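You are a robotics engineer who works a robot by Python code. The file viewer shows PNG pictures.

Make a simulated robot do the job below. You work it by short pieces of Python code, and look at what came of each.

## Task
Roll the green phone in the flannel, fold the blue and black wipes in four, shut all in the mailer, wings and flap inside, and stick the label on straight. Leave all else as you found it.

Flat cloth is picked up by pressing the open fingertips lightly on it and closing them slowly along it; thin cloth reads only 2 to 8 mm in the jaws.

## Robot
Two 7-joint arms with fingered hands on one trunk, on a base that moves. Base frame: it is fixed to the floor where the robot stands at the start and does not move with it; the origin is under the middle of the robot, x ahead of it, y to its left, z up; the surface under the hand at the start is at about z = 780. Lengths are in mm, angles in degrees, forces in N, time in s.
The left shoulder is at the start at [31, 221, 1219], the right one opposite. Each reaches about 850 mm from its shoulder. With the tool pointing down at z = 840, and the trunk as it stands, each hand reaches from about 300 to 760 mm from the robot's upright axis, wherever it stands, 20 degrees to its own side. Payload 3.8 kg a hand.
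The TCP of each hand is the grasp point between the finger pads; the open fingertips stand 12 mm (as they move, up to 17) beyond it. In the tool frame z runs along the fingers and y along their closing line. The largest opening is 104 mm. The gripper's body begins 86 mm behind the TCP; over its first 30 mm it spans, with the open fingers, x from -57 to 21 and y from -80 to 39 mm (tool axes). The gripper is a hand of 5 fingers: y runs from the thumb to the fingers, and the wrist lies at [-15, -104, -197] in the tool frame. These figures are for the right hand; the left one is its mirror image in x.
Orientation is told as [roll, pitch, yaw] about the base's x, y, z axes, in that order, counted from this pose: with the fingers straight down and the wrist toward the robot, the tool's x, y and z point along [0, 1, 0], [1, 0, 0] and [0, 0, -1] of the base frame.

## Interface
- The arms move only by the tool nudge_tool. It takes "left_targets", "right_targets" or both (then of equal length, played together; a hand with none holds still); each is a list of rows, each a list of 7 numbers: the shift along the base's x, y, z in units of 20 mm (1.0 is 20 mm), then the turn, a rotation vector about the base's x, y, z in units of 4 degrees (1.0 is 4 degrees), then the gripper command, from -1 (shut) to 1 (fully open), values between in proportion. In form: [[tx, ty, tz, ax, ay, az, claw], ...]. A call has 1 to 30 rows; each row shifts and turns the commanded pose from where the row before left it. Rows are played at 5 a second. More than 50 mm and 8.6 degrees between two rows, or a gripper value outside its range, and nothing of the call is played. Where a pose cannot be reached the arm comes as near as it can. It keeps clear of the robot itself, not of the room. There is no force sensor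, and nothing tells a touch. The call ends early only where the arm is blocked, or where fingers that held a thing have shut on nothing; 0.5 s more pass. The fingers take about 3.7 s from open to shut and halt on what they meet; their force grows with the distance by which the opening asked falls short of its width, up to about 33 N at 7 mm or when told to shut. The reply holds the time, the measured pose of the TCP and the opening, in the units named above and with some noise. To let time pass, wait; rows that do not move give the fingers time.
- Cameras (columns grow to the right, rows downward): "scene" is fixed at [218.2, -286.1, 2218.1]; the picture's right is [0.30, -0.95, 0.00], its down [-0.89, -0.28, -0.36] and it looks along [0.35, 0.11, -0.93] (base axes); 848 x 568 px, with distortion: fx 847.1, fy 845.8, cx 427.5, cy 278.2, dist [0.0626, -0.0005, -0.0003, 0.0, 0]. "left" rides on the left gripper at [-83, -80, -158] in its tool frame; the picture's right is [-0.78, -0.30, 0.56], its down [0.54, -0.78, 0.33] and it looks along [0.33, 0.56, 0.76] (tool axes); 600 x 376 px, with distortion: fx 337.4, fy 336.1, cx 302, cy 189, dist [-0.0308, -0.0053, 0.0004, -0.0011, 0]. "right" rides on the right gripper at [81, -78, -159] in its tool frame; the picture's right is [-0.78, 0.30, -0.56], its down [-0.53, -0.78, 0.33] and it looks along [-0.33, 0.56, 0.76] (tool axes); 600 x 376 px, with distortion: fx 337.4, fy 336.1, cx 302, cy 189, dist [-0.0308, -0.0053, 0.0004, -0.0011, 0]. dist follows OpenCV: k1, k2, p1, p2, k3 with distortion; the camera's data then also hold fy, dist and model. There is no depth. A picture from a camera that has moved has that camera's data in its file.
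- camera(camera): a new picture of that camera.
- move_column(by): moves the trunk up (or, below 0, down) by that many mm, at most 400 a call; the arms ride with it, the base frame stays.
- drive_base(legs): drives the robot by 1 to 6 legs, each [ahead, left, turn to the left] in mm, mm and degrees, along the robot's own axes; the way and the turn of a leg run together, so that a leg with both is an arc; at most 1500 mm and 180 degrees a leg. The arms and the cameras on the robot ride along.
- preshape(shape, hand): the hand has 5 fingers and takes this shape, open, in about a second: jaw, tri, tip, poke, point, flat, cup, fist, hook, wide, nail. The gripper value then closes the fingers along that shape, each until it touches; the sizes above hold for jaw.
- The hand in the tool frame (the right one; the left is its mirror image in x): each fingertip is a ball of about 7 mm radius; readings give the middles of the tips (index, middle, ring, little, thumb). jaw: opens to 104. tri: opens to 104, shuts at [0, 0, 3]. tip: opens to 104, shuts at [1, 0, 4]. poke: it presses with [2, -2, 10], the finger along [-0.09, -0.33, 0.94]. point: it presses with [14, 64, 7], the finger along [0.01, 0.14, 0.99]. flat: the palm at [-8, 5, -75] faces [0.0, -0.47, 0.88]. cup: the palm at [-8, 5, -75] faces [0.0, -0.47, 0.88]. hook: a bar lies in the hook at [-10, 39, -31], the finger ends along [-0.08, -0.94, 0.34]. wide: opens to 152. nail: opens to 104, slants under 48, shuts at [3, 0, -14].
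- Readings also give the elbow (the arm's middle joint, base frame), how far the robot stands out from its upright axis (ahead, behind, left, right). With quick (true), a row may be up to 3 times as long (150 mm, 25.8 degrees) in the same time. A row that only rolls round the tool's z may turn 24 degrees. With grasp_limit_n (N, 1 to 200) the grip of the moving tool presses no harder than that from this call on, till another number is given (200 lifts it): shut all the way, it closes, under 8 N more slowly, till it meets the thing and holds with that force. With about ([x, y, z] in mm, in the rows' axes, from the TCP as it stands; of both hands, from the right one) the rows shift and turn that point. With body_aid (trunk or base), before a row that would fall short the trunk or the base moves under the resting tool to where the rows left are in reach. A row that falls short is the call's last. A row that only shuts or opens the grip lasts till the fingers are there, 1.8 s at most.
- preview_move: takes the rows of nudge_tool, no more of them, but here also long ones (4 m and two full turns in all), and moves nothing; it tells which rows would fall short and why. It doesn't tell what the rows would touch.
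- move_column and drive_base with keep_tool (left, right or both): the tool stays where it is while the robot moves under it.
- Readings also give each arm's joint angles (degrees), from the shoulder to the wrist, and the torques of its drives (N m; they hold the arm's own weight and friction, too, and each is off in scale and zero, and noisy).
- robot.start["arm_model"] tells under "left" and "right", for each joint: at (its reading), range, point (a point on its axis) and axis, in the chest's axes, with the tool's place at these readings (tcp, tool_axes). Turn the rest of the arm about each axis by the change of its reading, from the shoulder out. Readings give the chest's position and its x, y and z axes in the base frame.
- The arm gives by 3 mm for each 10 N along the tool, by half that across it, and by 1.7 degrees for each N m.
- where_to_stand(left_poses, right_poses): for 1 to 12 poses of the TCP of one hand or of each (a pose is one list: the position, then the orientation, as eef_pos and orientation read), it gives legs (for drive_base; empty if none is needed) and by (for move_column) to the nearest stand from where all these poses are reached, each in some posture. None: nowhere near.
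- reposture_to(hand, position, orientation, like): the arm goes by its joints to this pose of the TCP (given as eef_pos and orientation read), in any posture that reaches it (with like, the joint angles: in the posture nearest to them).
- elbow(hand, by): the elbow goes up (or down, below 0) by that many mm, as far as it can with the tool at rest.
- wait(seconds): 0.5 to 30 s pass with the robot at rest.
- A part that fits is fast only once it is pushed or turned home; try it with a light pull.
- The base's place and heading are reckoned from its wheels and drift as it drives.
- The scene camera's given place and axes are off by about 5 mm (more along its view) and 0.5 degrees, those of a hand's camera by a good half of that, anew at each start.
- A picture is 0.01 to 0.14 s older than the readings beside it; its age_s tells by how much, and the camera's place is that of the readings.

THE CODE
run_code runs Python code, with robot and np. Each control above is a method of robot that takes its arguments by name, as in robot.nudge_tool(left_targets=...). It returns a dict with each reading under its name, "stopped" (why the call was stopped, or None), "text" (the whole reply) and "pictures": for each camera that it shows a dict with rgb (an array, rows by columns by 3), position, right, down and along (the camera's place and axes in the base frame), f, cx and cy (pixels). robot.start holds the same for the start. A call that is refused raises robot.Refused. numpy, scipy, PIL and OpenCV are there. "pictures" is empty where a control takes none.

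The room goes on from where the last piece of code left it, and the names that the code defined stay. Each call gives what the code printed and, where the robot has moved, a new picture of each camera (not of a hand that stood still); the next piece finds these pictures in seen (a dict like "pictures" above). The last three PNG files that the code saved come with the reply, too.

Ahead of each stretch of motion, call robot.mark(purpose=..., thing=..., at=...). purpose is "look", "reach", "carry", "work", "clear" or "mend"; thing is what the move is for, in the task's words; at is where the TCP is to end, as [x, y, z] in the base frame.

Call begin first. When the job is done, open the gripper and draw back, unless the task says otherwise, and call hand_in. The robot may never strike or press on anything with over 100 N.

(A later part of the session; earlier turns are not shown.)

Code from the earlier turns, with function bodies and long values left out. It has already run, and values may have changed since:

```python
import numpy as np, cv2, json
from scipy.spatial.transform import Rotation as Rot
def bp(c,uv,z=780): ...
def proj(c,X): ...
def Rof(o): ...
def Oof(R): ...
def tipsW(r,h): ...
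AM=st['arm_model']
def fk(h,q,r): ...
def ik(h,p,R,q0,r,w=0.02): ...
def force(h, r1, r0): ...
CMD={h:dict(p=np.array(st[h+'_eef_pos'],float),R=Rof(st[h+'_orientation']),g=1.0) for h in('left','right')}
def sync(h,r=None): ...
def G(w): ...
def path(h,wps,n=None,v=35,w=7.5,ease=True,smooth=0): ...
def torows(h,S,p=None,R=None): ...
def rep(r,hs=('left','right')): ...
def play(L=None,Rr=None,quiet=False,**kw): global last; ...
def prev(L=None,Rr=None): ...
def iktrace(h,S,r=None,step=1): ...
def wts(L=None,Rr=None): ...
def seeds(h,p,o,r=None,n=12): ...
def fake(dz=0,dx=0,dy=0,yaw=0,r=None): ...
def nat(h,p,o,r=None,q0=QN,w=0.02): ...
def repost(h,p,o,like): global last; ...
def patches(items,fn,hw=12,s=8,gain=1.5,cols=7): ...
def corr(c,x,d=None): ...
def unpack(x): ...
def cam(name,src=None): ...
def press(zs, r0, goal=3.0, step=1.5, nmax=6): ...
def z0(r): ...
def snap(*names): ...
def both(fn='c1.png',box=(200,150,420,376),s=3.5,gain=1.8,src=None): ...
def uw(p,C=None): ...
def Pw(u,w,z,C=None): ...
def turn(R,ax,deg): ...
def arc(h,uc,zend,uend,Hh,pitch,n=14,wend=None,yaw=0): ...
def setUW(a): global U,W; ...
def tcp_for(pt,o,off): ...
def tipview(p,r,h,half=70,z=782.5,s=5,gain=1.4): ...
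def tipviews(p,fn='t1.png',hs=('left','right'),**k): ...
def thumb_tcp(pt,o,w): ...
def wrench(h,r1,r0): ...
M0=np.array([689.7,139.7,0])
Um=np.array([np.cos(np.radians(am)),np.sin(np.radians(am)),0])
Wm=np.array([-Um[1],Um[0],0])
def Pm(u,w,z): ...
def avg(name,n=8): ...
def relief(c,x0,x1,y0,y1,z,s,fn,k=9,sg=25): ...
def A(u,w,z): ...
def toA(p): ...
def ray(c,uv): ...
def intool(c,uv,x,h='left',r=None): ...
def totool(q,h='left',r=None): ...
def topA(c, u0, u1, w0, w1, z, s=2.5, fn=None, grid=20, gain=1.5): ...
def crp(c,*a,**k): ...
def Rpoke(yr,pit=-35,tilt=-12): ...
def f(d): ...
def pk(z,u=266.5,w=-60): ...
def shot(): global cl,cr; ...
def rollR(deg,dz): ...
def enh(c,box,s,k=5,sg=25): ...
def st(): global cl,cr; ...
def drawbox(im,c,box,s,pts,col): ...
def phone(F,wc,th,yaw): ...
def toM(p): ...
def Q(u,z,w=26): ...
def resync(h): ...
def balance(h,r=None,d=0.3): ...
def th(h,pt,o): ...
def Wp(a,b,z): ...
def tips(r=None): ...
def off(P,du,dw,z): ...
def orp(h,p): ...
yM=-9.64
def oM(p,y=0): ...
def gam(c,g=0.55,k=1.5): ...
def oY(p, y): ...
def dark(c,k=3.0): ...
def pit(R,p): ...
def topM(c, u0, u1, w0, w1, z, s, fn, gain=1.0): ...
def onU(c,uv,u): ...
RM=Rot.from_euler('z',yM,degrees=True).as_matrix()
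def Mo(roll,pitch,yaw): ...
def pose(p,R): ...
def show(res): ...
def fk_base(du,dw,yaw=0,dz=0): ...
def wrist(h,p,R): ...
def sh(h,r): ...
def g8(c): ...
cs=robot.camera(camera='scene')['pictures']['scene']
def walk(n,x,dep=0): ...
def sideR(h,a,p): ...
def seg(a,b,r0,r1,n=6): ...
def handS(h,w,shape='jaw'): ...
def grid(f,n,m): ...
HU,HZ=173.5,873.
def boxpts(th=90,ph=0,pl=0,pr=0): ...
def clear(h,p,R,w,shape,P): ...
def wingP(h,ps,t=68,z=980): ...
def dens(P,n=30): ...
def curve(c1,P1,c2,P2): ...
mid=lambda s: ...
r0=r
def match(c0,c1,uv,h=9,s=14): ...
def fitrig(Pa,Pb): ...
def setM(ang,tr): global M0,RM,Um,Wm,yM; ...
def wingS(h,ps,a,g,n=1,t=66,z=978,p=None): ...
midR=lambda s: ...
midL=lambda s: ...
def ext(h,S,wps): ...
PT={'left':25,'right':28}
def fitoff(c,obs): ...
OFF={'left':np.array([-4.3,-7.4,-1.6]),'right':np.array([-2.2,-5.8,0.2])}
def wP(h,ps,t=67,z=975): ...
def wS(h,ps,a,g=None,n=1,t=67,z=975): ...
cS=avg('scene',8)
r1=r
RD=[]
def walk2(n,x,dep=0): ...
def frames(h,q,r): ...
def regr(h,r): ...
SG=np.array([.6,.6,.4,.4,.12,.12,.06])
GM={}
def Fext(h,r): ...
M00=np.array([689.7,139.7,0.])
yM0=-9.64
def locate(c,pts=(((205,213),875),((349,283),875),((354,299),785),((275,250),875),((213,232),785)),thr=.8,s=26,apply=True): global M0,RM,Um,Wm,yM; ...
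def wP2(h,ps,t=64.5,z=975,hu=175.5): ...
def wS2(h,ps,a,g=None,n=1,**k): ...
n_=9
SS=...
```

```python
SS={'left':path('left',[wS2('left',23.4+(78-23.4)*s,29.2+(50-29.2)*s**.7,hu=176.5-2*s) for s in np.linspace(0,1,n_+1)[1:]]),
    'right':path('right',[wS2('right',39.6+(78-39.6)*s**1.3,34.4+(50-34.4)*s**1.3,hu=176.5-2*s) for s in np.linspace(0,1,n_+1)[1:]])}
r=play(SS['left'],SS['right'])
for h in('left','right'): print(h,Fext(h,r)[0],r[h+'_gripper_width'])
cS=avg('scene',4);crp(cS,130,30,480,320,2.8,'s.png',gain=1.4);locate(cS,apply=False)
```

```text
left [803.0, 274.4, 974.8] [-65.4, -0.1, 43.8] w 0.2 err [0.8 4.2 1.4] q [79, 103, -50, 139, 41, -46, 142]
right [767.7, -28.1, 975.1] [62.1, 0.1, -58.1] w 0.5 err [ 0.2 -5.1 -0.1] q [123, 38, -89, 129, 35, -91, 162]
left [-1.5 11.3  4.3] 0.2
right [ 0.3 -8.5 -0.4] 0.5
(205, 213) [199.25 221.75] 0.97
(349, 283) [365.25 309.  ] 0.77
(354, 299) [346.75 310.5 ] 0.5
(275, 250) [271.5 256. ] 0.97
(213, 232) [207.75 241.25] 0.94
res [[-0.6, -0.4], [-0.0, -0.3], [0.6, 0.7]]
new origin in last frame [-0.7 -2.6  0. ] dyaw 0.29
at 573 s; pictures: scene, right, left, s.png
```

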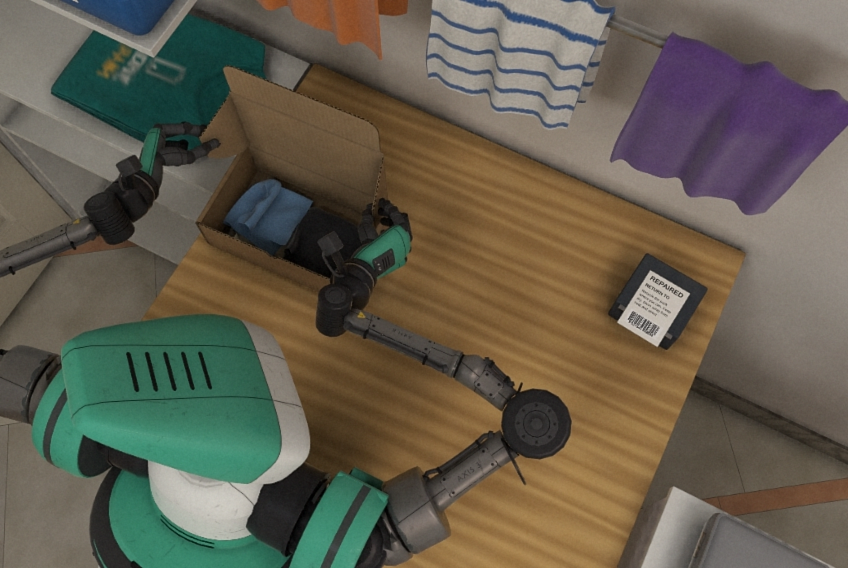

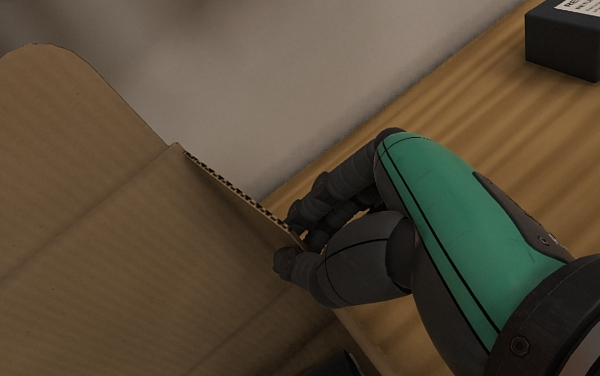

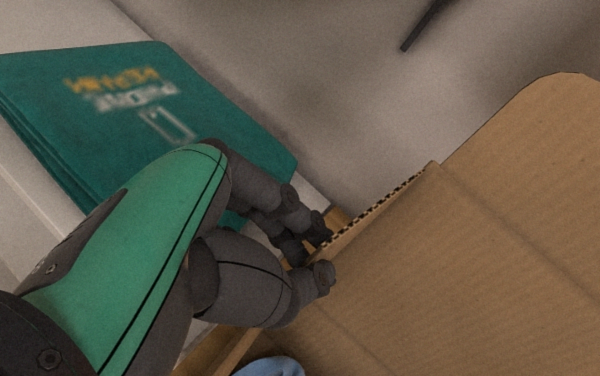

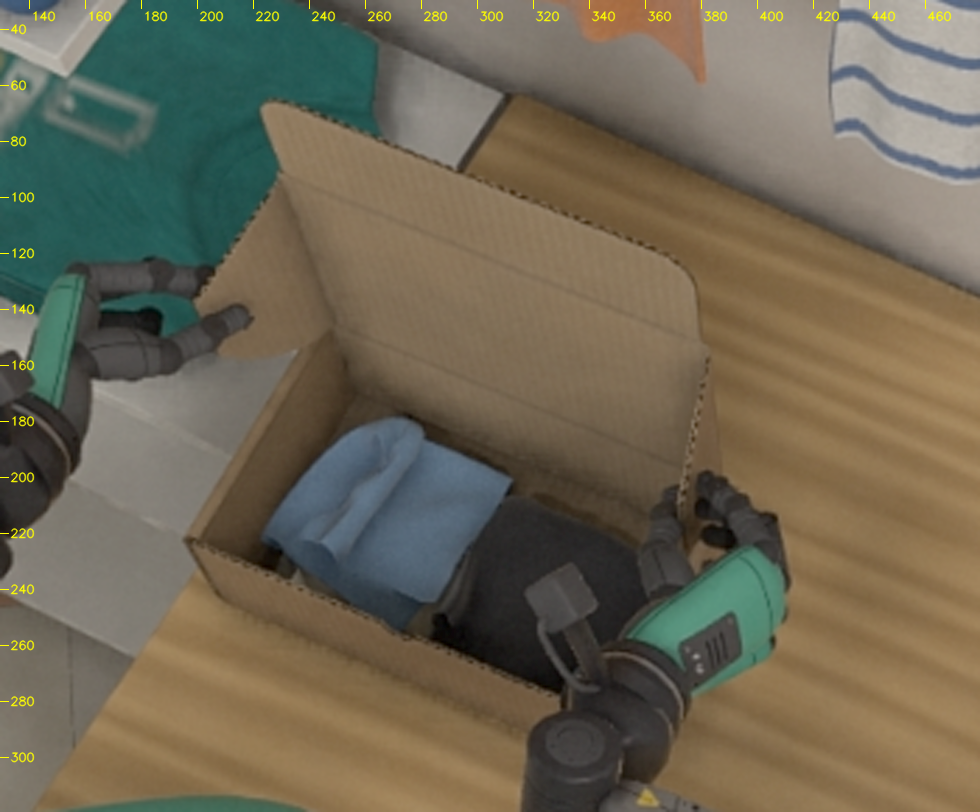

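```python
def lidR(de): return RM@Rot.from_euler('y',-de,degrees=True).as_matrix()@RM.T
def wP3(h,ps,de,t=64.5,s_=102.,hu=174.):
    s=1 if h=='left' else -1;a=t*np.sin(np.radians(ps));D_=np.radians(de)
    return Pm(hu-s_*np.sin(D_)-a*np.cos(D_),s*(135+t*np.cos(np.radians(ps))),873+s_*np.cos(D_)-a*np.sin(D_))+RM@OFF[h]
def wS3(h,ps,de,a,g=None,n=1,k=.5,**kw): return (wP3(h,ps,de,**kw),lidR(de*k)@sideR(h,a,PT[h]),g,n)
for back in(100,140):
    rf=fake(dx=-back*np.cos(np.radians(9.3)),dy=back*np.sin(np.radians(9.3)),r=r)
    for h in('left','right'):
        S=path(h,[(None,None,None,1),wS3(h,93,0,70,n=4),wS3(h,93,20,70,n=2),wS3(h,93,40,70,n=2)]);print(back,h);iktrace(h,S,r=rf,step=2)
for de in(0,20,35,42):
    Pb_=boxpts(90-de,0,93,93)
    for h,sh_ in(('left','tri'),('right','jaw')):
        p,R,g,n=wS3(h,93,de,70);print(de,h,toM(p),clear(h,p-RM@OFF[h],R,0,sh_,Pb_))
```

```text
100 left
0 [802. 270. 973.] [-65.   0.  43.] [ 83.  79. -52. 119.  40. -51. 129.] 0.0 0.0 elbow [363. 553. 971.]
2 [800. 262. 973.] [-65.   0.  53.] [ 84.  72. -53. 122.  30. -67. 138.] 0.0 0.0 elbow [389. 538. 960.]
4 [798. 254. 973.] [-65.   0.  63.] [ 87.  64. -55. 122.  22. -84. 144.] 0.0 0.0 elbow [421. 514. 948.]
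6 [768. 258. 945.] [-74.  -3.  63.] [ 78.  72. -59. 132.   5. -79. 159.] 0.0 0.0 elbow [387. 537. 943.]
8 [748. 260. 908.] [-84.  -7.  64.] [ 53.  71. -48. 134. -20. -77. 169.] 0.0 0.0 elbow [362. 539. 903.]
100 right
0 [768. -23. 975.] [ 62.   0. -57.] [121.  33. -91. 109.  33. -76. 155.] 0.0 0.0 elbow [ 403. -323. 1039.]
2 [768. -15. 975.] [ 62.   0. -67.] [121.  25. -91. 105.  33. -89. 161.] 0.0 0.0 elbow [ 424. -288. 1045.]
4 [768.  -6. 975.] [ 62.   0. -77.] [122.  17. -92.  98.  34. -99. 166.] 0.0 0.0 elbow [ 442. -248. 1049.]
6 [737.  -2. 947.] [ 71.  -3. -77.] [ 109.   18.  -89.  108.   12. -107.  169.] 0.0 0.0 elbow [ 444. -258.  986.]
8 [718.   0. 910.] [ 81.  -7. -78.] [  94.   19.  -89.  111.  -12. -109.  169.] 0.0 0.0 elbow [ 433. -258.  915.]
140 left
0 [802. 270. 973.] [-65.   0.  43.] [ 87.  71. -55. 110.  39. -51. 124.] 0.0 0.0 elbow [356. 541. 961.]
2 [800. 262. 973.] [-65.   0.  53.] [ 88.  66. -56. 113.  28. -65. 135.] 0.0 0.0 elbow [377. 525. 953.]
4 [798. 254. 973.] [-65.   0.  63.] [ 90.  59. -58. 113.  21. -80. 142.] 0.0 0.0 elbow [403. 501. 946.]
6 [768. 258. 945.] [-74.  -3.  63.] [ 81.  66. -61. 123.   5. -76. 156.] 0.0 0.0 elbow [371. 526. 934.]
8 [748. 260. 908.] [-84.  -7.  64.] [ 64.  67. -57. 125. -18. -74. 169.] 0.0 0.0 elbow [348. 531. 902.]
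140 right
0 [768. -23. 975.] [ 62.   0. -57.] [120.  30. -91. 100.  34. -71. 152.] 0.0 0.0 elbow [ 373. -305. 1037.]
2 [768. -15. 975.] [ 62.   0. -67.] [121.  23. -92.  96.  32. -83. 158.] 0.0 0.0 elbow [ 391. -271. 1042.]
4 [768.  -6. 975.] [ 62.   0. -77.] [121.  14. -92.  89.  33. -93. 163.] 0.0 0.0 elbow [ 407. -231. 1045.]
6 [737.  -2. 947.] [ 71.  -3. -77.] [ 111.   17.  -91.  100.   14. -100.  169.] 0.0 0.0 elbow [ 407. -246.  994.]
8 [718.   0. 910.] [ 81.  -7. -78.] [  95.   18.  -88.  103.  -12. -102.  169.] 0.0 0.0 elbow [ 396. -248.  917.]
0 left [105.3 124.2 973.4] {'lid': (48, 'f0'), 'flap': (73, 'f0'), 'wl': (-3, 'f0'), 'wr': (231, 'thumb'), 'walls': (83, 'f1'), 'shelf': 111}
0 right [ 107.4 -137.4  975.2] {'lid': (49, 'f0'), 'flap': (76, 'f0'), 'wl': (230, 'thumb'), 'wr': (-3, 'f0'), 'walls': (62, 'f3'), 'shelf': 252}
20 left [ 74.3 124.2 945.2] {'lid': (47, 'f0'), 'flap': (74, 'f0'), 'wl': (-3, 'f0'), 'wr': (230, 'thumb'), 'walls': (46, 'curl'), 'shelf': 153}
20 right [  76.4 -137.4  947. ] {'lid': (48, 'f0'), 'flap': (77, 'f0'), 'wl': (229, 'thumb'), 'wr': (-3, 'f0'), 'walls': (29, 'f3'), 'shelf': 298}
35 left [ 58.4 124.2 918. ] {'lid': (46, 'f0'), 'flap': (74, 'f0'), 'wl': (-3, 'f0'), 'wr': (230, 'thumb'), 'walls': (11, 'curl'), 'shelf': 186}
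35 right [  60.5 -137.4  919.8] {'lid': (48, 'f0'), 'flap': (76, 'f0'), 'wl': (229, 'thumb'), 'wr': (-3, 'f0'), 'walls': (-1, 'f3'), 'shelf': 339}
42 left [ 53.6 124.2 904.1] {'lid': (46, 'f0'), 'flap': (74, 'f0'), 'wl': (-3, 'f0'), 'wr': (229, 'thumb'), 'walls': (-2, 'curl'), 'shelf': 201}
42 right [  55.7 -137.4  905.9] {'lid': (48, 'f0'), 'flap': (76, 'f0'), 'wl': (229, 'thumb'), 'wr': (-3, 'f0'), 'walls': (-4, 'f3'), 'shelf': 359}
at 573 s; pictures: none, as the robot has not moved
```

```python
robot.mark(purpose='work',thing='mailer wings',at=[float(a) for a in wP3('right',93,32)])
r=robot.drive_base(legs=[[-110,0,0]],keep_tool='both');last=r
print(r['stopped'],r['robot x, y, heading'],r['chest position'])
for h in('left','right'):
    print(h,toM(r[h+'_eef_pos']),toM(CMD[h]['p']),r[h+'_orientation'],Fext(h,r)[0],r[h+'_gripper_width'],r[h+'_joint angles'])
cS=avg('scene',4);crp(cS,130,30,480,320,2.8,'s.png',gain=1.4);locate(cS,apply=False)
```

```text
None [96.5, 85.8, -9.2] [161.1, 75.1, 1004.4]
left [108.8 144.5 974.4] [107.1 141.  973.4] [-65.3, 0.1, 43.7] [1.4 9.5 1.7] 0.1 [78.7, 76.1, -46.9, 117.2, 38.8, -52.5, 127.1]
right [ 112.4 -159.4  975.1] [ 109.2 -154.2  975.2] [62.0, 0.0, -58.2] [-0.5 -8.  -0. ] 0.2 [120.4, 32.7, -91.0, 106.8, 33.2, -75.8, 154.3]
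(205, 213) [199.25 222.  ] 0.97
(349, 283) [364.75 309.  ] 0.83
(354, 299) [340.25 315.25] 0.47
(275, 250) [271.5 256. ] 0.97
(213, 232) [207.75 241.25] 0.94
res [[-0.7, -11.7], [10.4, 32.6], [-10.4, -10.0], [0.7, -10.9]]
new origin in last frame [ -9.6 -13.7   0. ] dyaw -3.69
at 576 s; pictures: scene, s.png
```

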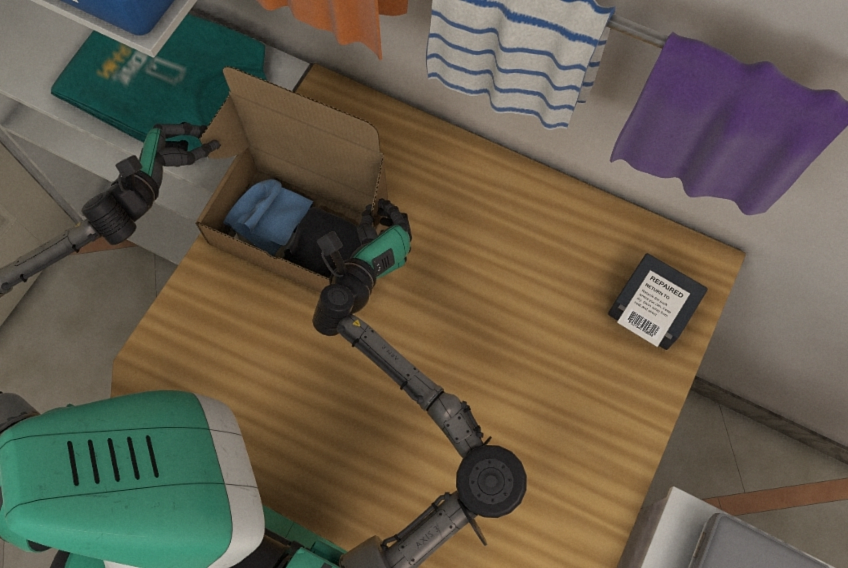

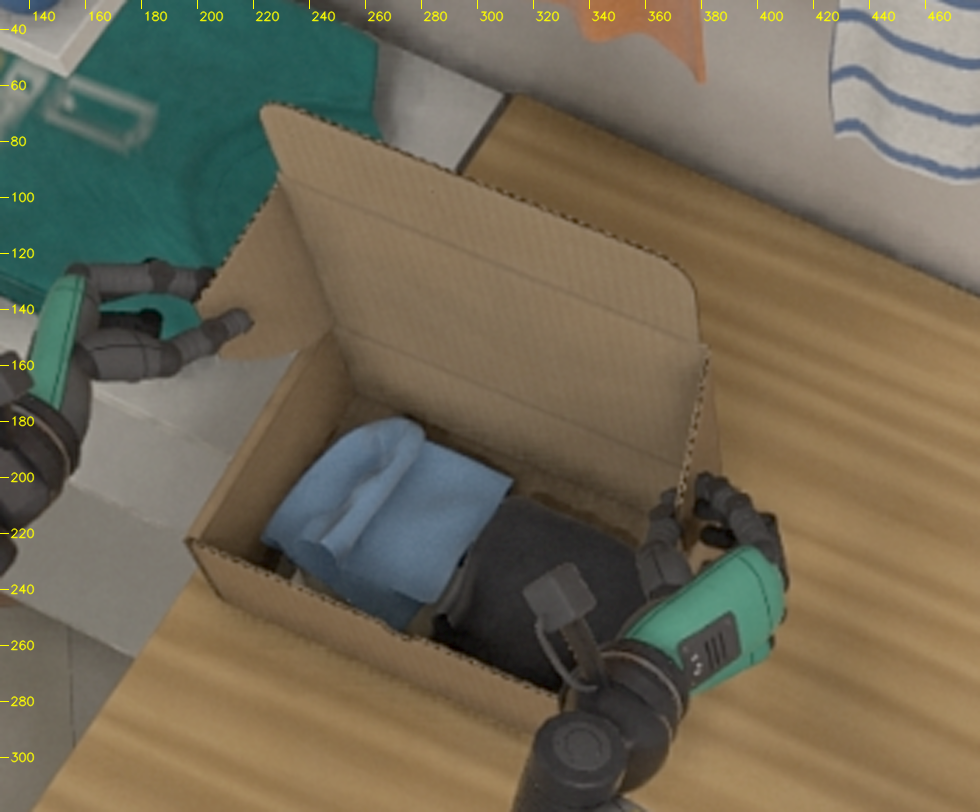

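```python
for uv,z in(((229,93),1034),((198,138),1004),((381.5,154),1034),((372,210),1006)): print(uv,toM(bp(cS,uv,z)))
OFF['left']+= [-0.7,-2.0,0];OFF['right']+=[-0.7,-2.0,0]
SS={h:path(h,[wS3(h,78+(96-78)*s,0,50+16*s) for s in(.25,.5,.75,1)]) for h in('left','right')}
r=play(SS['left'],SS['right'])
for h in('left','right'): print(h,Fext(h,r)[0],r[h+'_gripper_width'])
cS=avg('scene',4);crp(cS,130,30,480,320,2.8,'s.png',gain=1.4)
```

```text
(229, 93) [ 173.   136.1 1034. ]
(198, 138) [  91.7  155.3 1004. ]
(381.5, 154) [ 175.5 -136.5 1034. ]
(372, 210) [  92.6 -158.3 1006. ]
left [799.4, 252.3, 975.2] [-65.3, -0.1, 59.8] w 0.0 err [2.2 3.8 1.8] q [82, 63, -49, 121, 22, -80, 140]
right [770.2, -10.2, 975.1] [62.1, -0.2, -74.2] w 0.1 err [ 2.6 -5.5 -0.1] q [118, 19, -89, 98, 30, -96, 162]
left [-1.1 11.1  3.4] 0.0
right [-2.5 -8.1 -2. ] 0.1
at 577 s; pictures: scene, right, left, s.png
```

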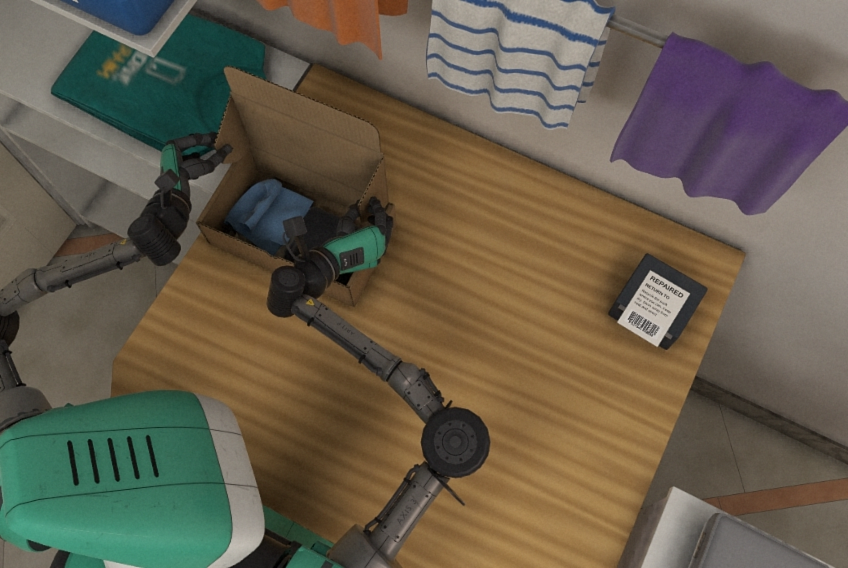

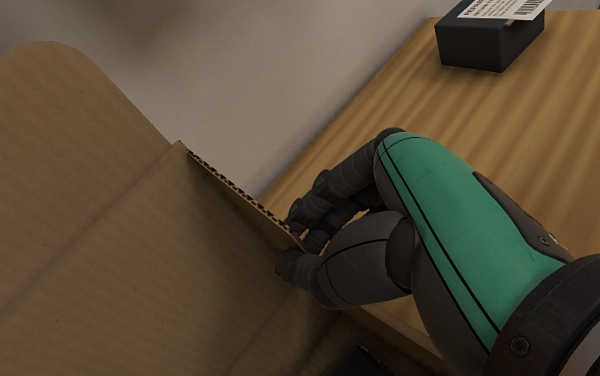

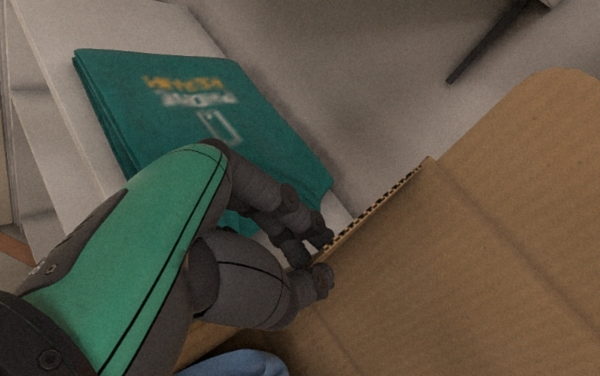

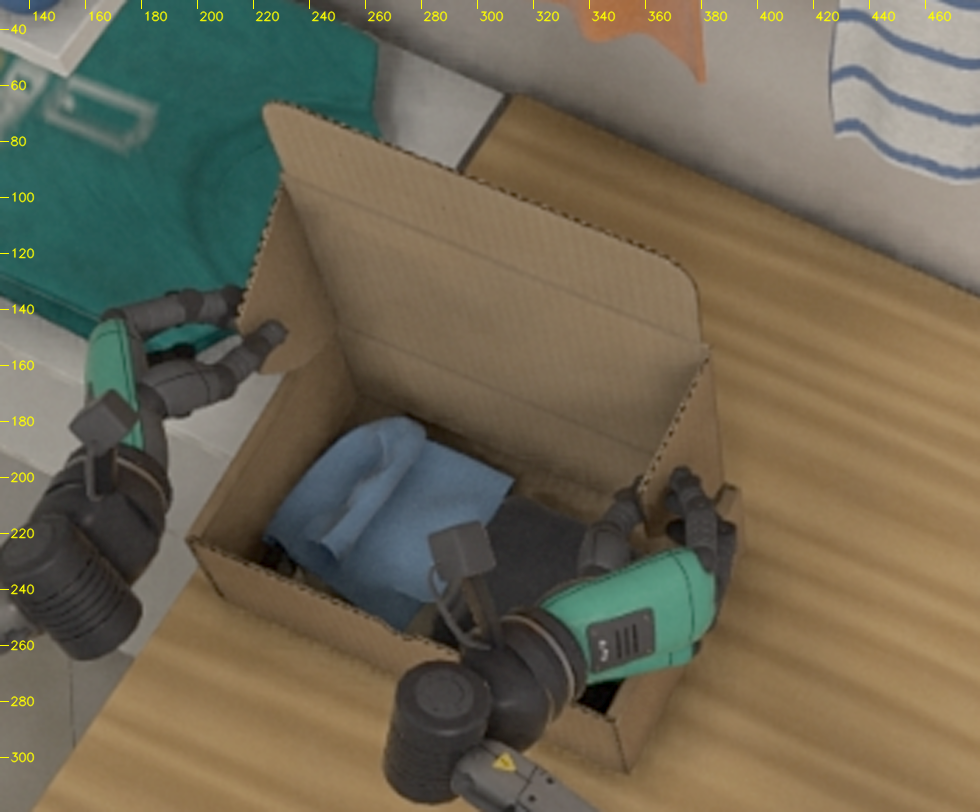

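```python
for uv,z in(((230,93),1034),((213,144),1004),((381.5,154),1034),((358,206),1005)): print(uv,toM(bp(cS,uv,z)))
robot.mark(purpose='work',thing='mailer lid and wings',at=[float(a) for a in wP3('right',99,32)])
SS={h:path(h,[wS3(h,99,0,67,k=.2),wS3(h,100,3,68,k=.2),wS3(h,100,7,68,k=.2),wS3(h,100,11,68,k=.2),wS3(h,100,15,68,k=.2)]) for h in('left','right')}
r=play(SS['left'],SS['right'])
for h in('left','right'): print(h,Fext(h,r)[0],r[h+'_gripper_width'])
cS=avg('scene',4);crp(cS,130,30,480,320,2.8,'s.png',gain=1.4)
```

```text
(230, 93) [ 173.7  134.7 1034. ]
(213, 144) [  92.2  127.9 1004. ]
(381.5, 154) [ 175.5 -136.5 1034. ]
(358, 206) [  90.  -134.8 1005. ]
left [774.4, 251.1, 958.3] [-68.5, -1.2, 62.0] w 0.0 err [1.1 4.1 4.8] q [77, 66, -50, 127, 15, -82, 147]
right [746.0, -2.1, 958.1] [65.5, -1.0, -76.3] w 0.0 err [ 1.3 -4.8  2.8] q [116, 18, -91, 103, 25, -102, 168]
left [-3.  11.6  9.5] 0.0
right [-2.8 -6.7  3.2] 0.0
at 579 s; pictures: scene, right, left, s.png
```

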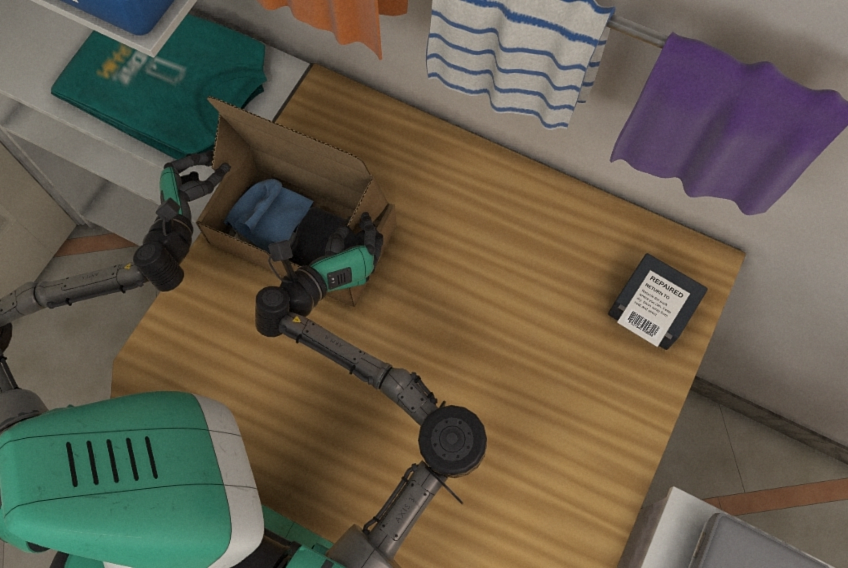

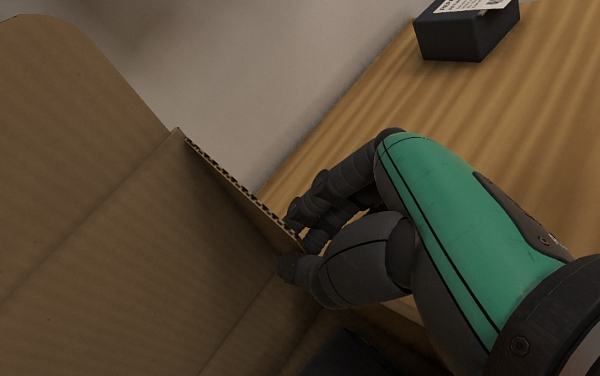

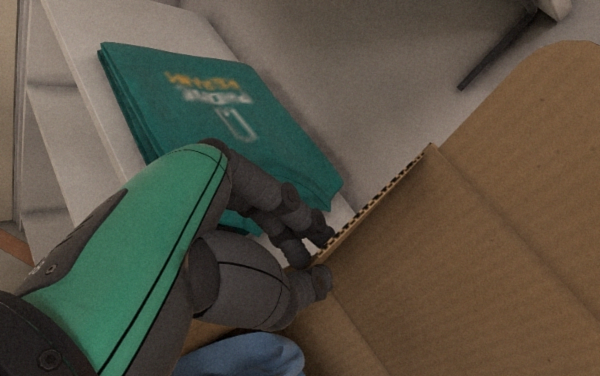

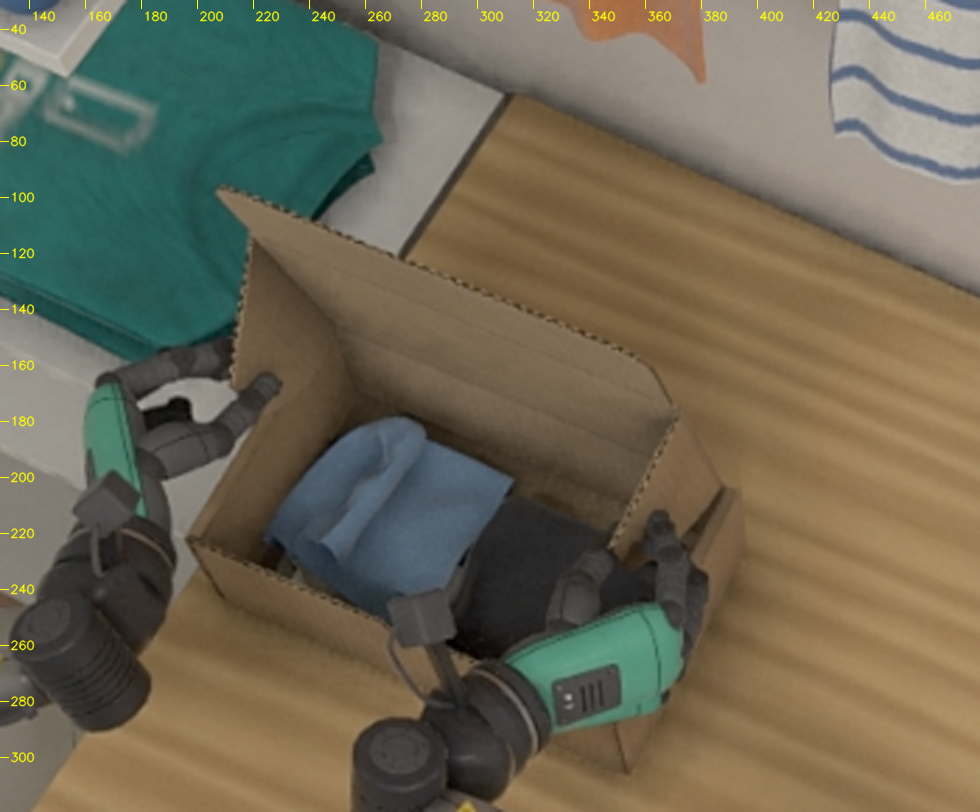

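```python
SS={h:path(h,[wS3(h,100-.1*(de-15),de,68,k=3/de,hu=174-.1*(de-15)) for de in(19,23,27,31,35)]) for h in('left','right')}
for h,sh_ in(('left','tri'),('right','jaw')): print(clear(h,SS[h][-1][0]-RM@OFF[h],SS[h][-1][1],0,sh_,boxpts(55,0,95,95))['walls'])
r=play(SS['left'],SS['right'])
for h in('left','right'): print(h,Fext(h,r)[0],r[h+'_gripper_width'])
cS=avg('scene',4);crp(cS,130,30,480,320,2.8,'s.png',gain=1.4)
```

```text
(27, 'curl')
(6, 'f3')
left [750.3, 254.4, 921.5] [-68.3, -1.2, 61.6] w 0.0 err [1.6 2.  3.2] q [71, 71, -52, 133, 10, -80, 153]
right [722.0, -0.4, 922.2] [65.4, -0.9, -76.0] w 1.0 err [ 2.5 -4.   2.1] q [108, 19, -88, 109, 18, -106, 168]
left [-2.   8.2  6.5] 0.0
right [ 0.6 -4.5  1.3] 1.0
at 580 s; pictures: scene, right, left, s.png
```

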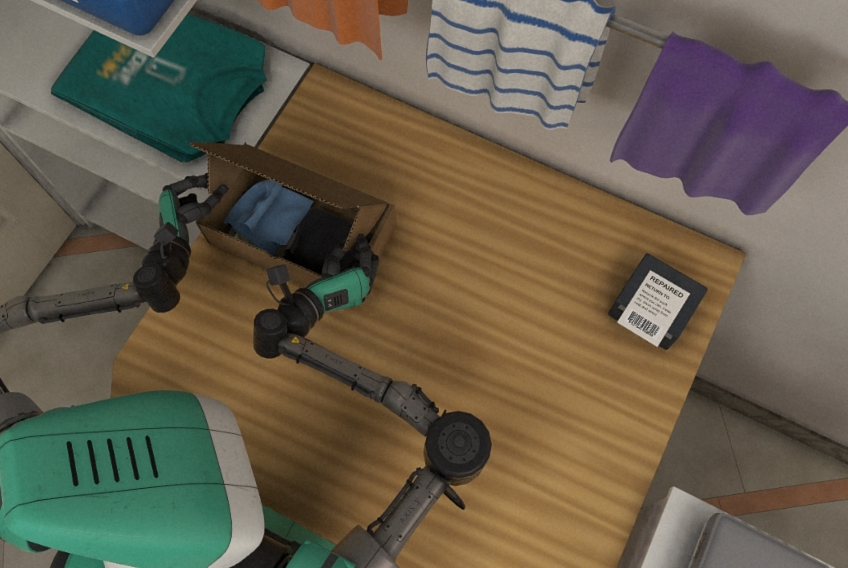

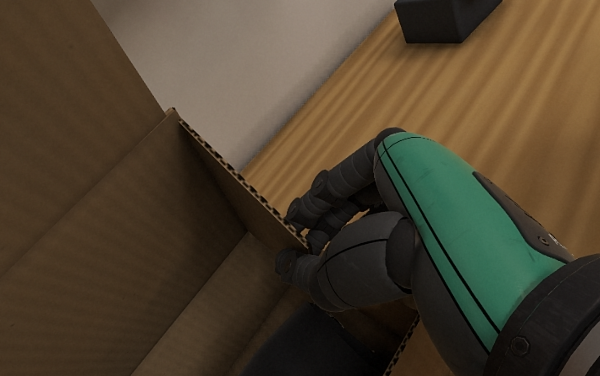

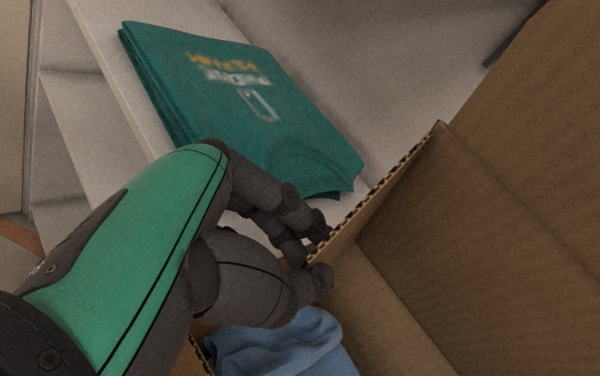

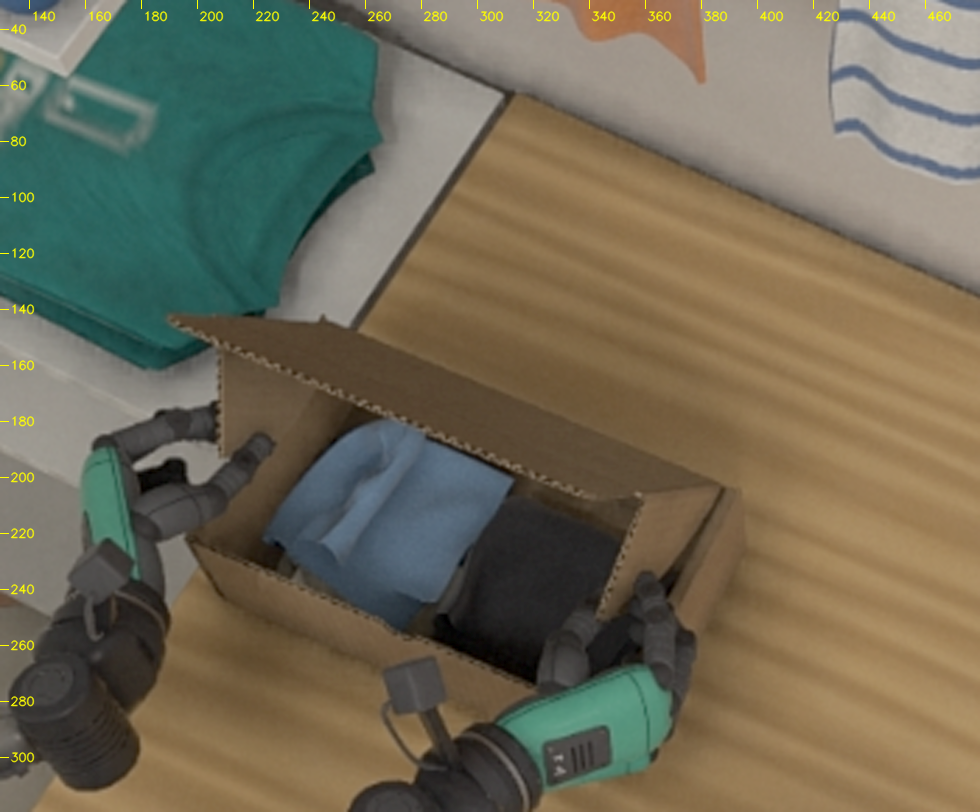

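```python
def lidpt(de,s_,w,t=0,hu=HU):
    D_=np.radians(de);return np.array([hu-s_*np.sin(D_)-t*np.cos(D_),w,873+s_*np.cos(D_)-t*np.sin(D_)])
def flappt(de,ph,sf,w,o_=0,hu=HU):
    a=np.radians(de+ph);return lidpt(de,167,w,0,hu)+sf*np.array([-np.sin(a),0,np.cos(a)])+o_*np.array([np.cos(a),0,np.sin(a)])
for de in(30,32,34,36): print(de,proj(cS,Pm(*lidpt(de,167,-137))).round(1),proj(cS,Pm(*flappt(de,0,79,0))).round(1),proj(cS,Pm(*lidpt(de,0,-137))).round(1))
def thumbTCP(pt,R,op): return Pm(*pt)+RM@OFF['right']-R@np.array([0,-(op/2+7.8),2.4])
WP=30.;DE=34.
def foldS(ph,n=1,de=DE,w=WP):
    pit_=np.interp(ph,[0,40,110],[-32,-28,-8]);R=Mo(0,pit_,0);op=np.interp(ph,[0,110],[100,100])
    return (thumbTCP(flappt(de,ph,64-ph*.1,w,8.5),R,op),R,G(op),n)
Rf=foldS(0)[1];preF=thumbTCP(flappt(DE,0,64,WP,30),Rf,100)
Rw=CMD['right']['R'];pw=CMD['right']['p'];rv=Rot.from_matrix(Rf@Rw.T).as_rotvec();midR=lambda s:Rot.from_rotvec(rv*s).as_matrix()@Rw
SR=path('right',[(pw-6*Wm,None,G(30),3),(pw-45*Rw[:,2]-18*Wm,None,G(45),2),(Pm(0,-205,1030),midR(.4),G(75),5),(Pm(55,-130,1135),midR(.85),G(100),5),(preF+[0,0,10],Rf,G(100),6)],smooth=1)
Pb_=boxpts(90-DE,0,92,92)
for p,R,g in SR: print(toM(p),clear('right',p-RM@OFF['right'],R,(g+1)*52,'jaw',Pb_))
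E=ext('right',SR,[foldS(ph) for ph in(0,20,40,60,80,100,112)])
iktrace('right',E,step=2)
pv=prev(None,E)
```

```text
30 [358.5 203. ] [261.1 169.8] [385.9 200.8]
32 [357.3 206.5] [259.2 175.1] [385.9 200.8]
34 [356.1 209.9] [257.5 180.5] [385.9 200.8]
36 [354.9 213.3] [255.9 185.8] [385.9 200.8]
[  58.3 -135.8  920.1] {'lid': (49, 'f0'), 'flap': (75, 'f0'), 'wl': (229, 'thumb'), 'wr': (-3, 'f0'), 'walls': (6, 'f3'), 'shelf': 305}
[  58.3 -137.8  920.1] {'lid': (48, 'f0'), 'flap': (77, 'f0'), 'wl': (231, 'thumb'), 'wr': (4, 'f0'), 'walls': (9, 'f3'), 'shelf': 306}
[  53.5 -142.7  922.5] {'lid': (51, 'f0'), 'flap': (78, 'f0'), 'wl': (235, 'thumb'), 'wr': (7, 'thumb'), 'walls': (17, 'f3'), 'shelf': 311}
[  39.3 -153.3  929.7] {'lid': (63, 'f0'), 'flap': (80, 'f0'), 'wl': (246, 'thumb'), 'wr': (3, 'thumb'), 'walls': (33, 'f2'), 'shelf': 322}
[  24.1 -165.3  941.4] {'lid': (75, 'f0'), 'flap': (82, 'f0'), 'wl': (254, 'thumb'), 'wr': (7, 'thumb'), 'walls': (52, 'f2'), 'shelf': 333}
[  16.3 -174.4  957.4] {'lid': (77, 'f0'), 'flap': (79, 'f0'), 'wl': (263, 'thumb'), 'wr': (24, 'thumb'), 'walls': (71, 'thumb'), 'shelf': 334}
[  12.2 -182.   975.6] {'lid': (76, 'f0'), 'flap': (76, 'f0'), 'wl': (272, 'thumb'), 'wr': (39, 'thumb'), 'walls': (86, 'thumb'), 'shelf': 332}
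[   8.2 -189.7  993.7] {'lid': (79, 'f0'), 'flap': (78, 'f0'), 'wl': (281, 'thumb'), 'wr': (55, 'thumb'), 'walls': (101, 'thumb'), 'shelf': 331}
[   4.1 -197.3 1011.9] {'lid': (86, 'f0'), 'flap': (81, 'f0'), 'wl': (293, 'thumb'), 'wr': (72, 'thumb'), 'walls': (116, 'thumb'), 'shelf': 332}
[   3.8 -199.3 1030.7] {'lid': (92, 'f0'), 'flap': (80, 'f0'), 'wl': (299, 'thumb'), 'wr': (84, 'thumb'), 'walls': (132, 'thumb'), 'shelf': 327}
[  11. -190. 1051.] {'lid': (90, 'f0'), 'flap': (67, 'thumb'), 'wl': (295, 'thumb'), 'wr': (89, 'thumb'), 'walls': (148, 'thumb'), 'shelf': 309}
[  22. -175. 1072.] {'lid': (89, 'thumb'), 'flap': (49, 'thumb'), 'wl': (286, 'thumb'), 'wr': (92, 'thumb'), 'walls': (164, 'thumb'), 'shelf': 286}
[  33. -160. 1093.] {'lid': (90, 'thumb'), 'flap': (33, 'thumb'), 'wl': (278, 'thumb'), 'wr': (97, 'thumb'), 'walls': (182, 'thumb'), 'shelf': 265}
[  44. -145. 1114.] {'lid': (96, 'thumb'), 'flap': (24, 'thumb'), 'wl': (271, 'thumb'), 'wr': (104, 'thumb'), 'walls': (201, 'thumb'), 'shelf': 245}
[  54.7 -127.4 1129.3] {'lid': (101, 'thumb'), 'flap': (23, 'thumb'), 'wl': (262, 'thumb'), 'wr': (111, 'thumb'), 'walls': (214, 'thumb'), 'shelf': 224}
[  64.8 -104.6 1133.2] {'lid': (98, 'thumb'), 'flap': (20, 'thumb'), 'wl': (243, 'thumb'), 'wr': (115, 'thumb'), 'walls': (219, 'thumb'), 'shelf': 201}
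[  74.7  -79.3 1131.4] {'lid': (92, 'thumb'), 'flap': (14, 'thumb'), 'wl': (219, 'thumb'), 'wr': (120, 'thumb'), 'walls': (218, 'thumb'), 'shelf': 177}
[  84.5  -53.9 1129.6] {'lid': (86, 'thumb'), 'flap': (13, 'thumb'), 'wl': (195, 'thumb'), 'wr': (131, 'thumb'), 'walls': (218, 'thumb'), 'shelf': 154}
[  94.4  -28.5 1127.8] {'lid': (81, 'thumb'), 'flap': (16, 'thumb'), 'wl': (172, 'thumb'), 'wr': (144, 'thumb'), 'walls': (218, 'thumb'), 'shelf': 132}
[ 104.2   -3.2 1126. ] {'lid': (77, 'thumb'), 'flap': (22, 'thumb'), 'wl': (150, 'thumb'), 'wr': (161, 'thumb'), 'walls': (219, 'thumb'), 'shelf': 112}
[ 114.    22.2 1124.1] {'lid': (73, 'thumb'), 'flap': (29, 'thumb'), 'wl': (129, 'thumb'), 'wr': (179, 'thumb'), 'walls': (220, 'thumb'), 'shelf': 90}
0 [719.   2. 920.] [ 65.  -1. -75.] [ 107.   20.  -88.  110.   18. -106.  167.] 0.0 0.0 elbow [ 433. -263.  981.]
2 [714.  -5. 923.] [ 65.  -1. -75.] [ 108.   21.  -88.  112.   18. -106.  167.] 0.0 0.0 elbow [ 430. -269.  982.]
4 [682. -23. 941.] [ 65.  -1. -75.] [ 109.   26.  -86.  120.   20. -110.  167.] 0.0 0.0 elbow [ 419. -292.  990.]
6 [668. -38. 976.] [ 58. -10. -68.] [ 115.   32.  -84.  125.   26. -108.  153.] 0.0 0.0 elbow [ 402. -317. 1019.]
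8 [ 658.  -53. 1012.] [ 50. -18. -59.] [ 121.   37.  -82.  127.   33. -103.  138.] 0.0 0.0 elbow [ 381. -337. 1045.]
10 [ 666.  -46. 1051.] [ 40. -25. -49.] [127.  36. -80. 122.  39. -98. 120.] 0.0 0.0 elbow [ 376. -334. 1072.]
12 [ 691.  -19. 1093.] [ 27. -31. -35.] [133.  29. -80. 110.  44. -93. 102.] 0.0 0.0 elbow [ 387. -304. 1101.]
14 [ 717.   10. 1129.] [ 12. -33. -20.] [137.  21. -80.  95.  50. -87.  83.] 0.0 0.0 elbow [ 396. -265. 1127.]
16 [ 743.   56. 1131.] [  8. -33. -16.] [138.  11. -81.  83.  49. -85.  78.] 0.0 0.0 elbow [ 411. -216. 1134.]
18 [ 768.  104. 1128.] [  4. -33. -11.] [138.  -0. -83.  69.  49. -81.  73.] 0.0 0.0 elbow [ 419. -159. 1134.]
20 [ 794.  151. 1124.] [ -0. -32.  -7.] [138. -14. -83.  49.  50. -75.  64.] 0.0 0.0 elbow [ 416.  -89. 1127.]
22 [ 761.  156. 1086.] [  0. -30.  -7.] [136.  -8. -84.  64.  50. -81.  72.] 0.0 0.0 elbow [ 424. -118. 1122.]
24 [ 752.  157. 1040.] [ -0. -22.  -7.] [133.  -8. -84.  65.  53. -83.  72.] 0.0 0.0 elbow [ 431. -120. 1107.]
26 [769. 155. 993.] [  0. -11.  -7.] [128. -13. -82.  51.  60. -82.  63.] 0.0 0.0 elbow [ 437.  -97. 1084.]
27 [778. 154. 983.] [-0. -8. -7.] [127. -16. -82.  45.  61. -81.  59.] 0.0 0.0 elbow [ 435.  -83. 1078.]
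every row is in reach
right fingertips at the last pose, as now bent (base frame): [[793.0, 158.0, 978.0], [787.0, 141.0, 980.0], [785.0, 124.0, 984.0], [777.0, 110.0, 995.0], [773.0, 154.0, 978.0]]
at 580 s; pictures: scene
```

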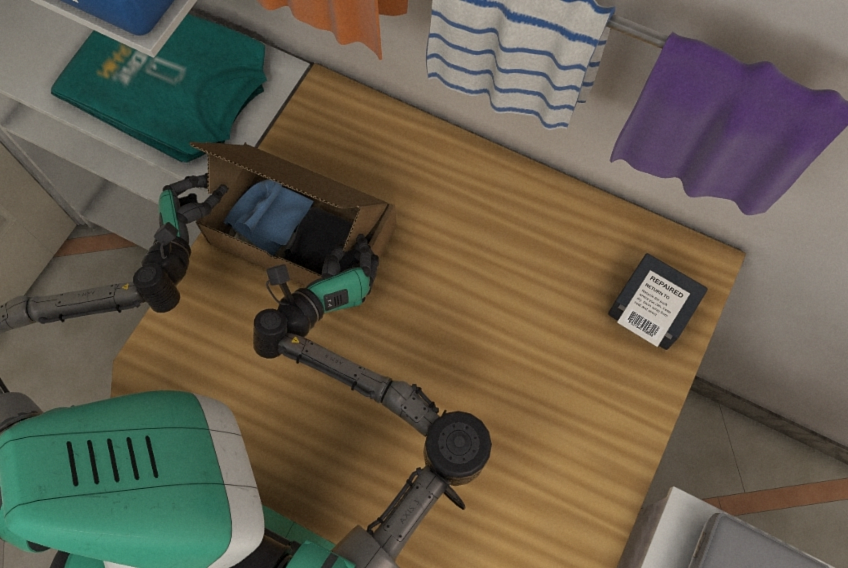

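```python
DE=32.
Rf=foldS(0,de=DE)[1];preF=thumbTCP(flappt(DE,0,64,WP,30),Rf,100)
SR=path('right',[(pw-5*Wm,None,G(14),2),(pw-7*Wm,None,G(30),2),(pw-45*Rw[:,2]-10*Wm,None,G(45),3),(Pm(0,-205,1030),midR(.4),G(75),5),(Pm(60,-165,1140),midR(.8),G(100),5)],smooth=1)
SL=path('left',[(CMD['left']['p']+5*Wm,None,-1,3)])
robot.mark(purpose='reach',thing='mailer flap',at=[float(a) for a in preF])
r=play(SL,SR,grasp_limit_n=18)
for h in('left','right'): print(h,Fext(h,r)[0],r[h+'_gripper_width'])
cS=avg('scene',6);crp(cS,130,100,420,320,3.2,'s.png',gain=1.4);locate(cS,apply=False)
```

```text
left [751.6, 257.8, 919.7] [-67.8, -1.0, 61.2] w 0.0 err [2.3 0.5 1.4] q [71, 72, -51, 133, 12, -79, 153]
right [720.5, -28.9, 1139.4] [16.6, -32.3, -24.2] w 95.7 err [ 3.1 -1.4 -0.6] q [135, 26, -76, 97, 48, -88, 82]
left [0.  3.7 3.8] 0.0
right [-0.4 -0.  -0.4] 95.7
(205, 213) [205.5 223.5] 0.74
(349, 283) [352.25 290.  ] 0.98
(354, 299) [357.25 305.25] 0.78
(275, 250) [276.   258.25] 0.91
(213, 232) [215.   244.75] 0.88
res [[0.4, -1.4], [-1.6, -3.0], [1.2, 4.3]]
new origin in last frame [ -2.5 -14.3   0. ] dyaw -0.21
at 584 s; pictures: scene, right, left, s.png
```

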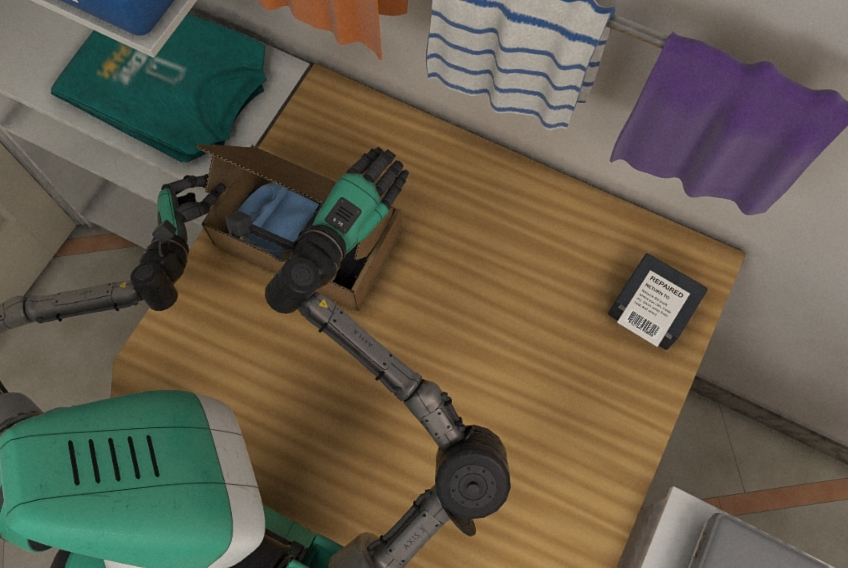

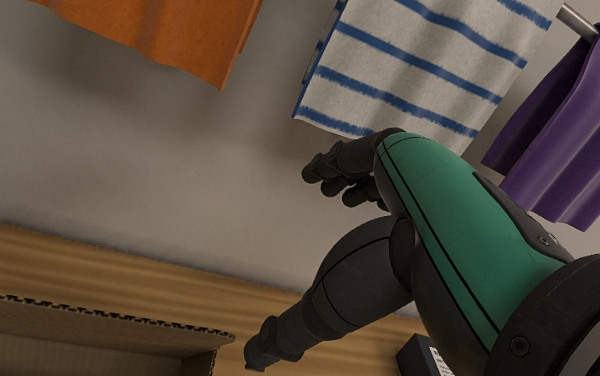

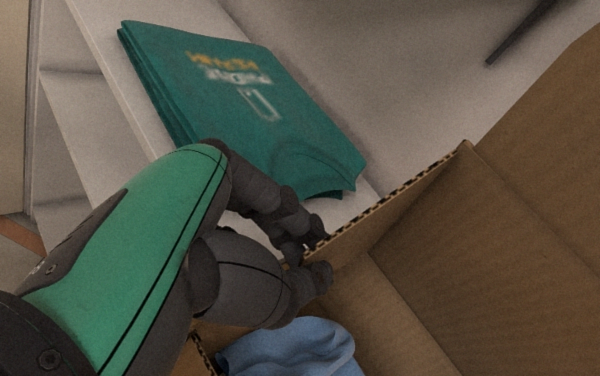

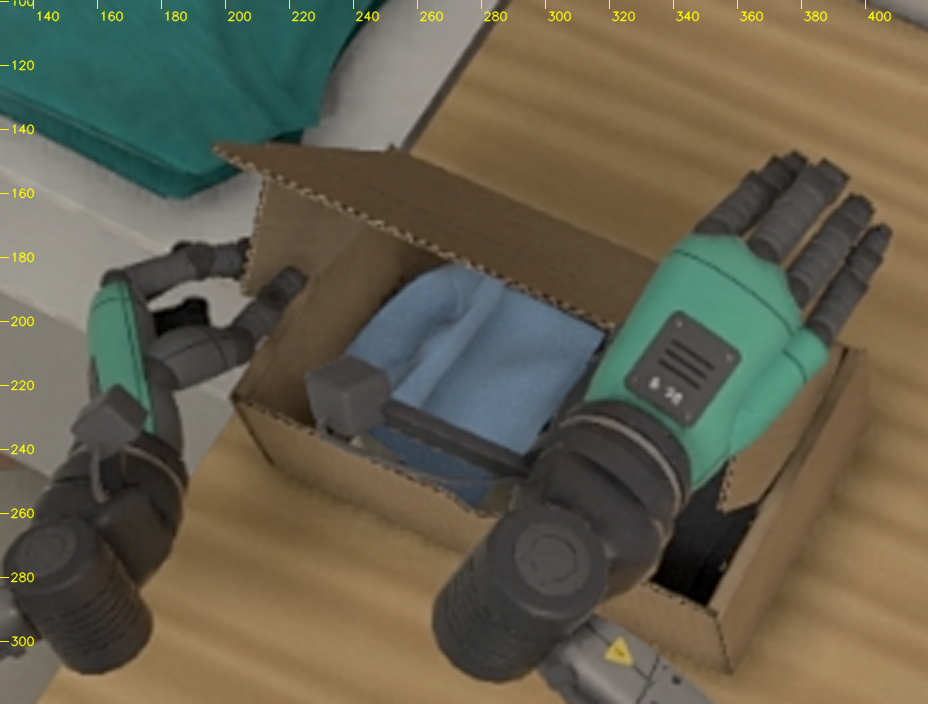

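```python
cS=avg('scene',10);cL=avg('left',8);cR=avg('right',6)
crp(cL,260,120,520,376,3.6,'l.png',gain=2.0)
crp(cS,180,135,280,245,8,'s.png',gain=1.6)
crp(cS,320,190,420,315,7,'s2.png',gain=1.6)
locate(cS,pts=(((205,213),875),((349,283),875),((354,299),785),((213,232),785)),thr=.7)
```

```text
(205, 213) [205.5  223.75] 0.74
(349, 283) [352.25 290.  ] 0.98
(354, 299) [357.25 305.25] 0.78
(213, 232) [215.   244.75] 0.89
res [[-1.6, -0.7], [0.2, -1.7], [-0.6, -1.5], [1.9, 3.9]]
new origin in last frame [ -2.2 -14.7   0. ] dyaw -0.39
at 584 s; pictures: l.png, s.png, s2.png
```

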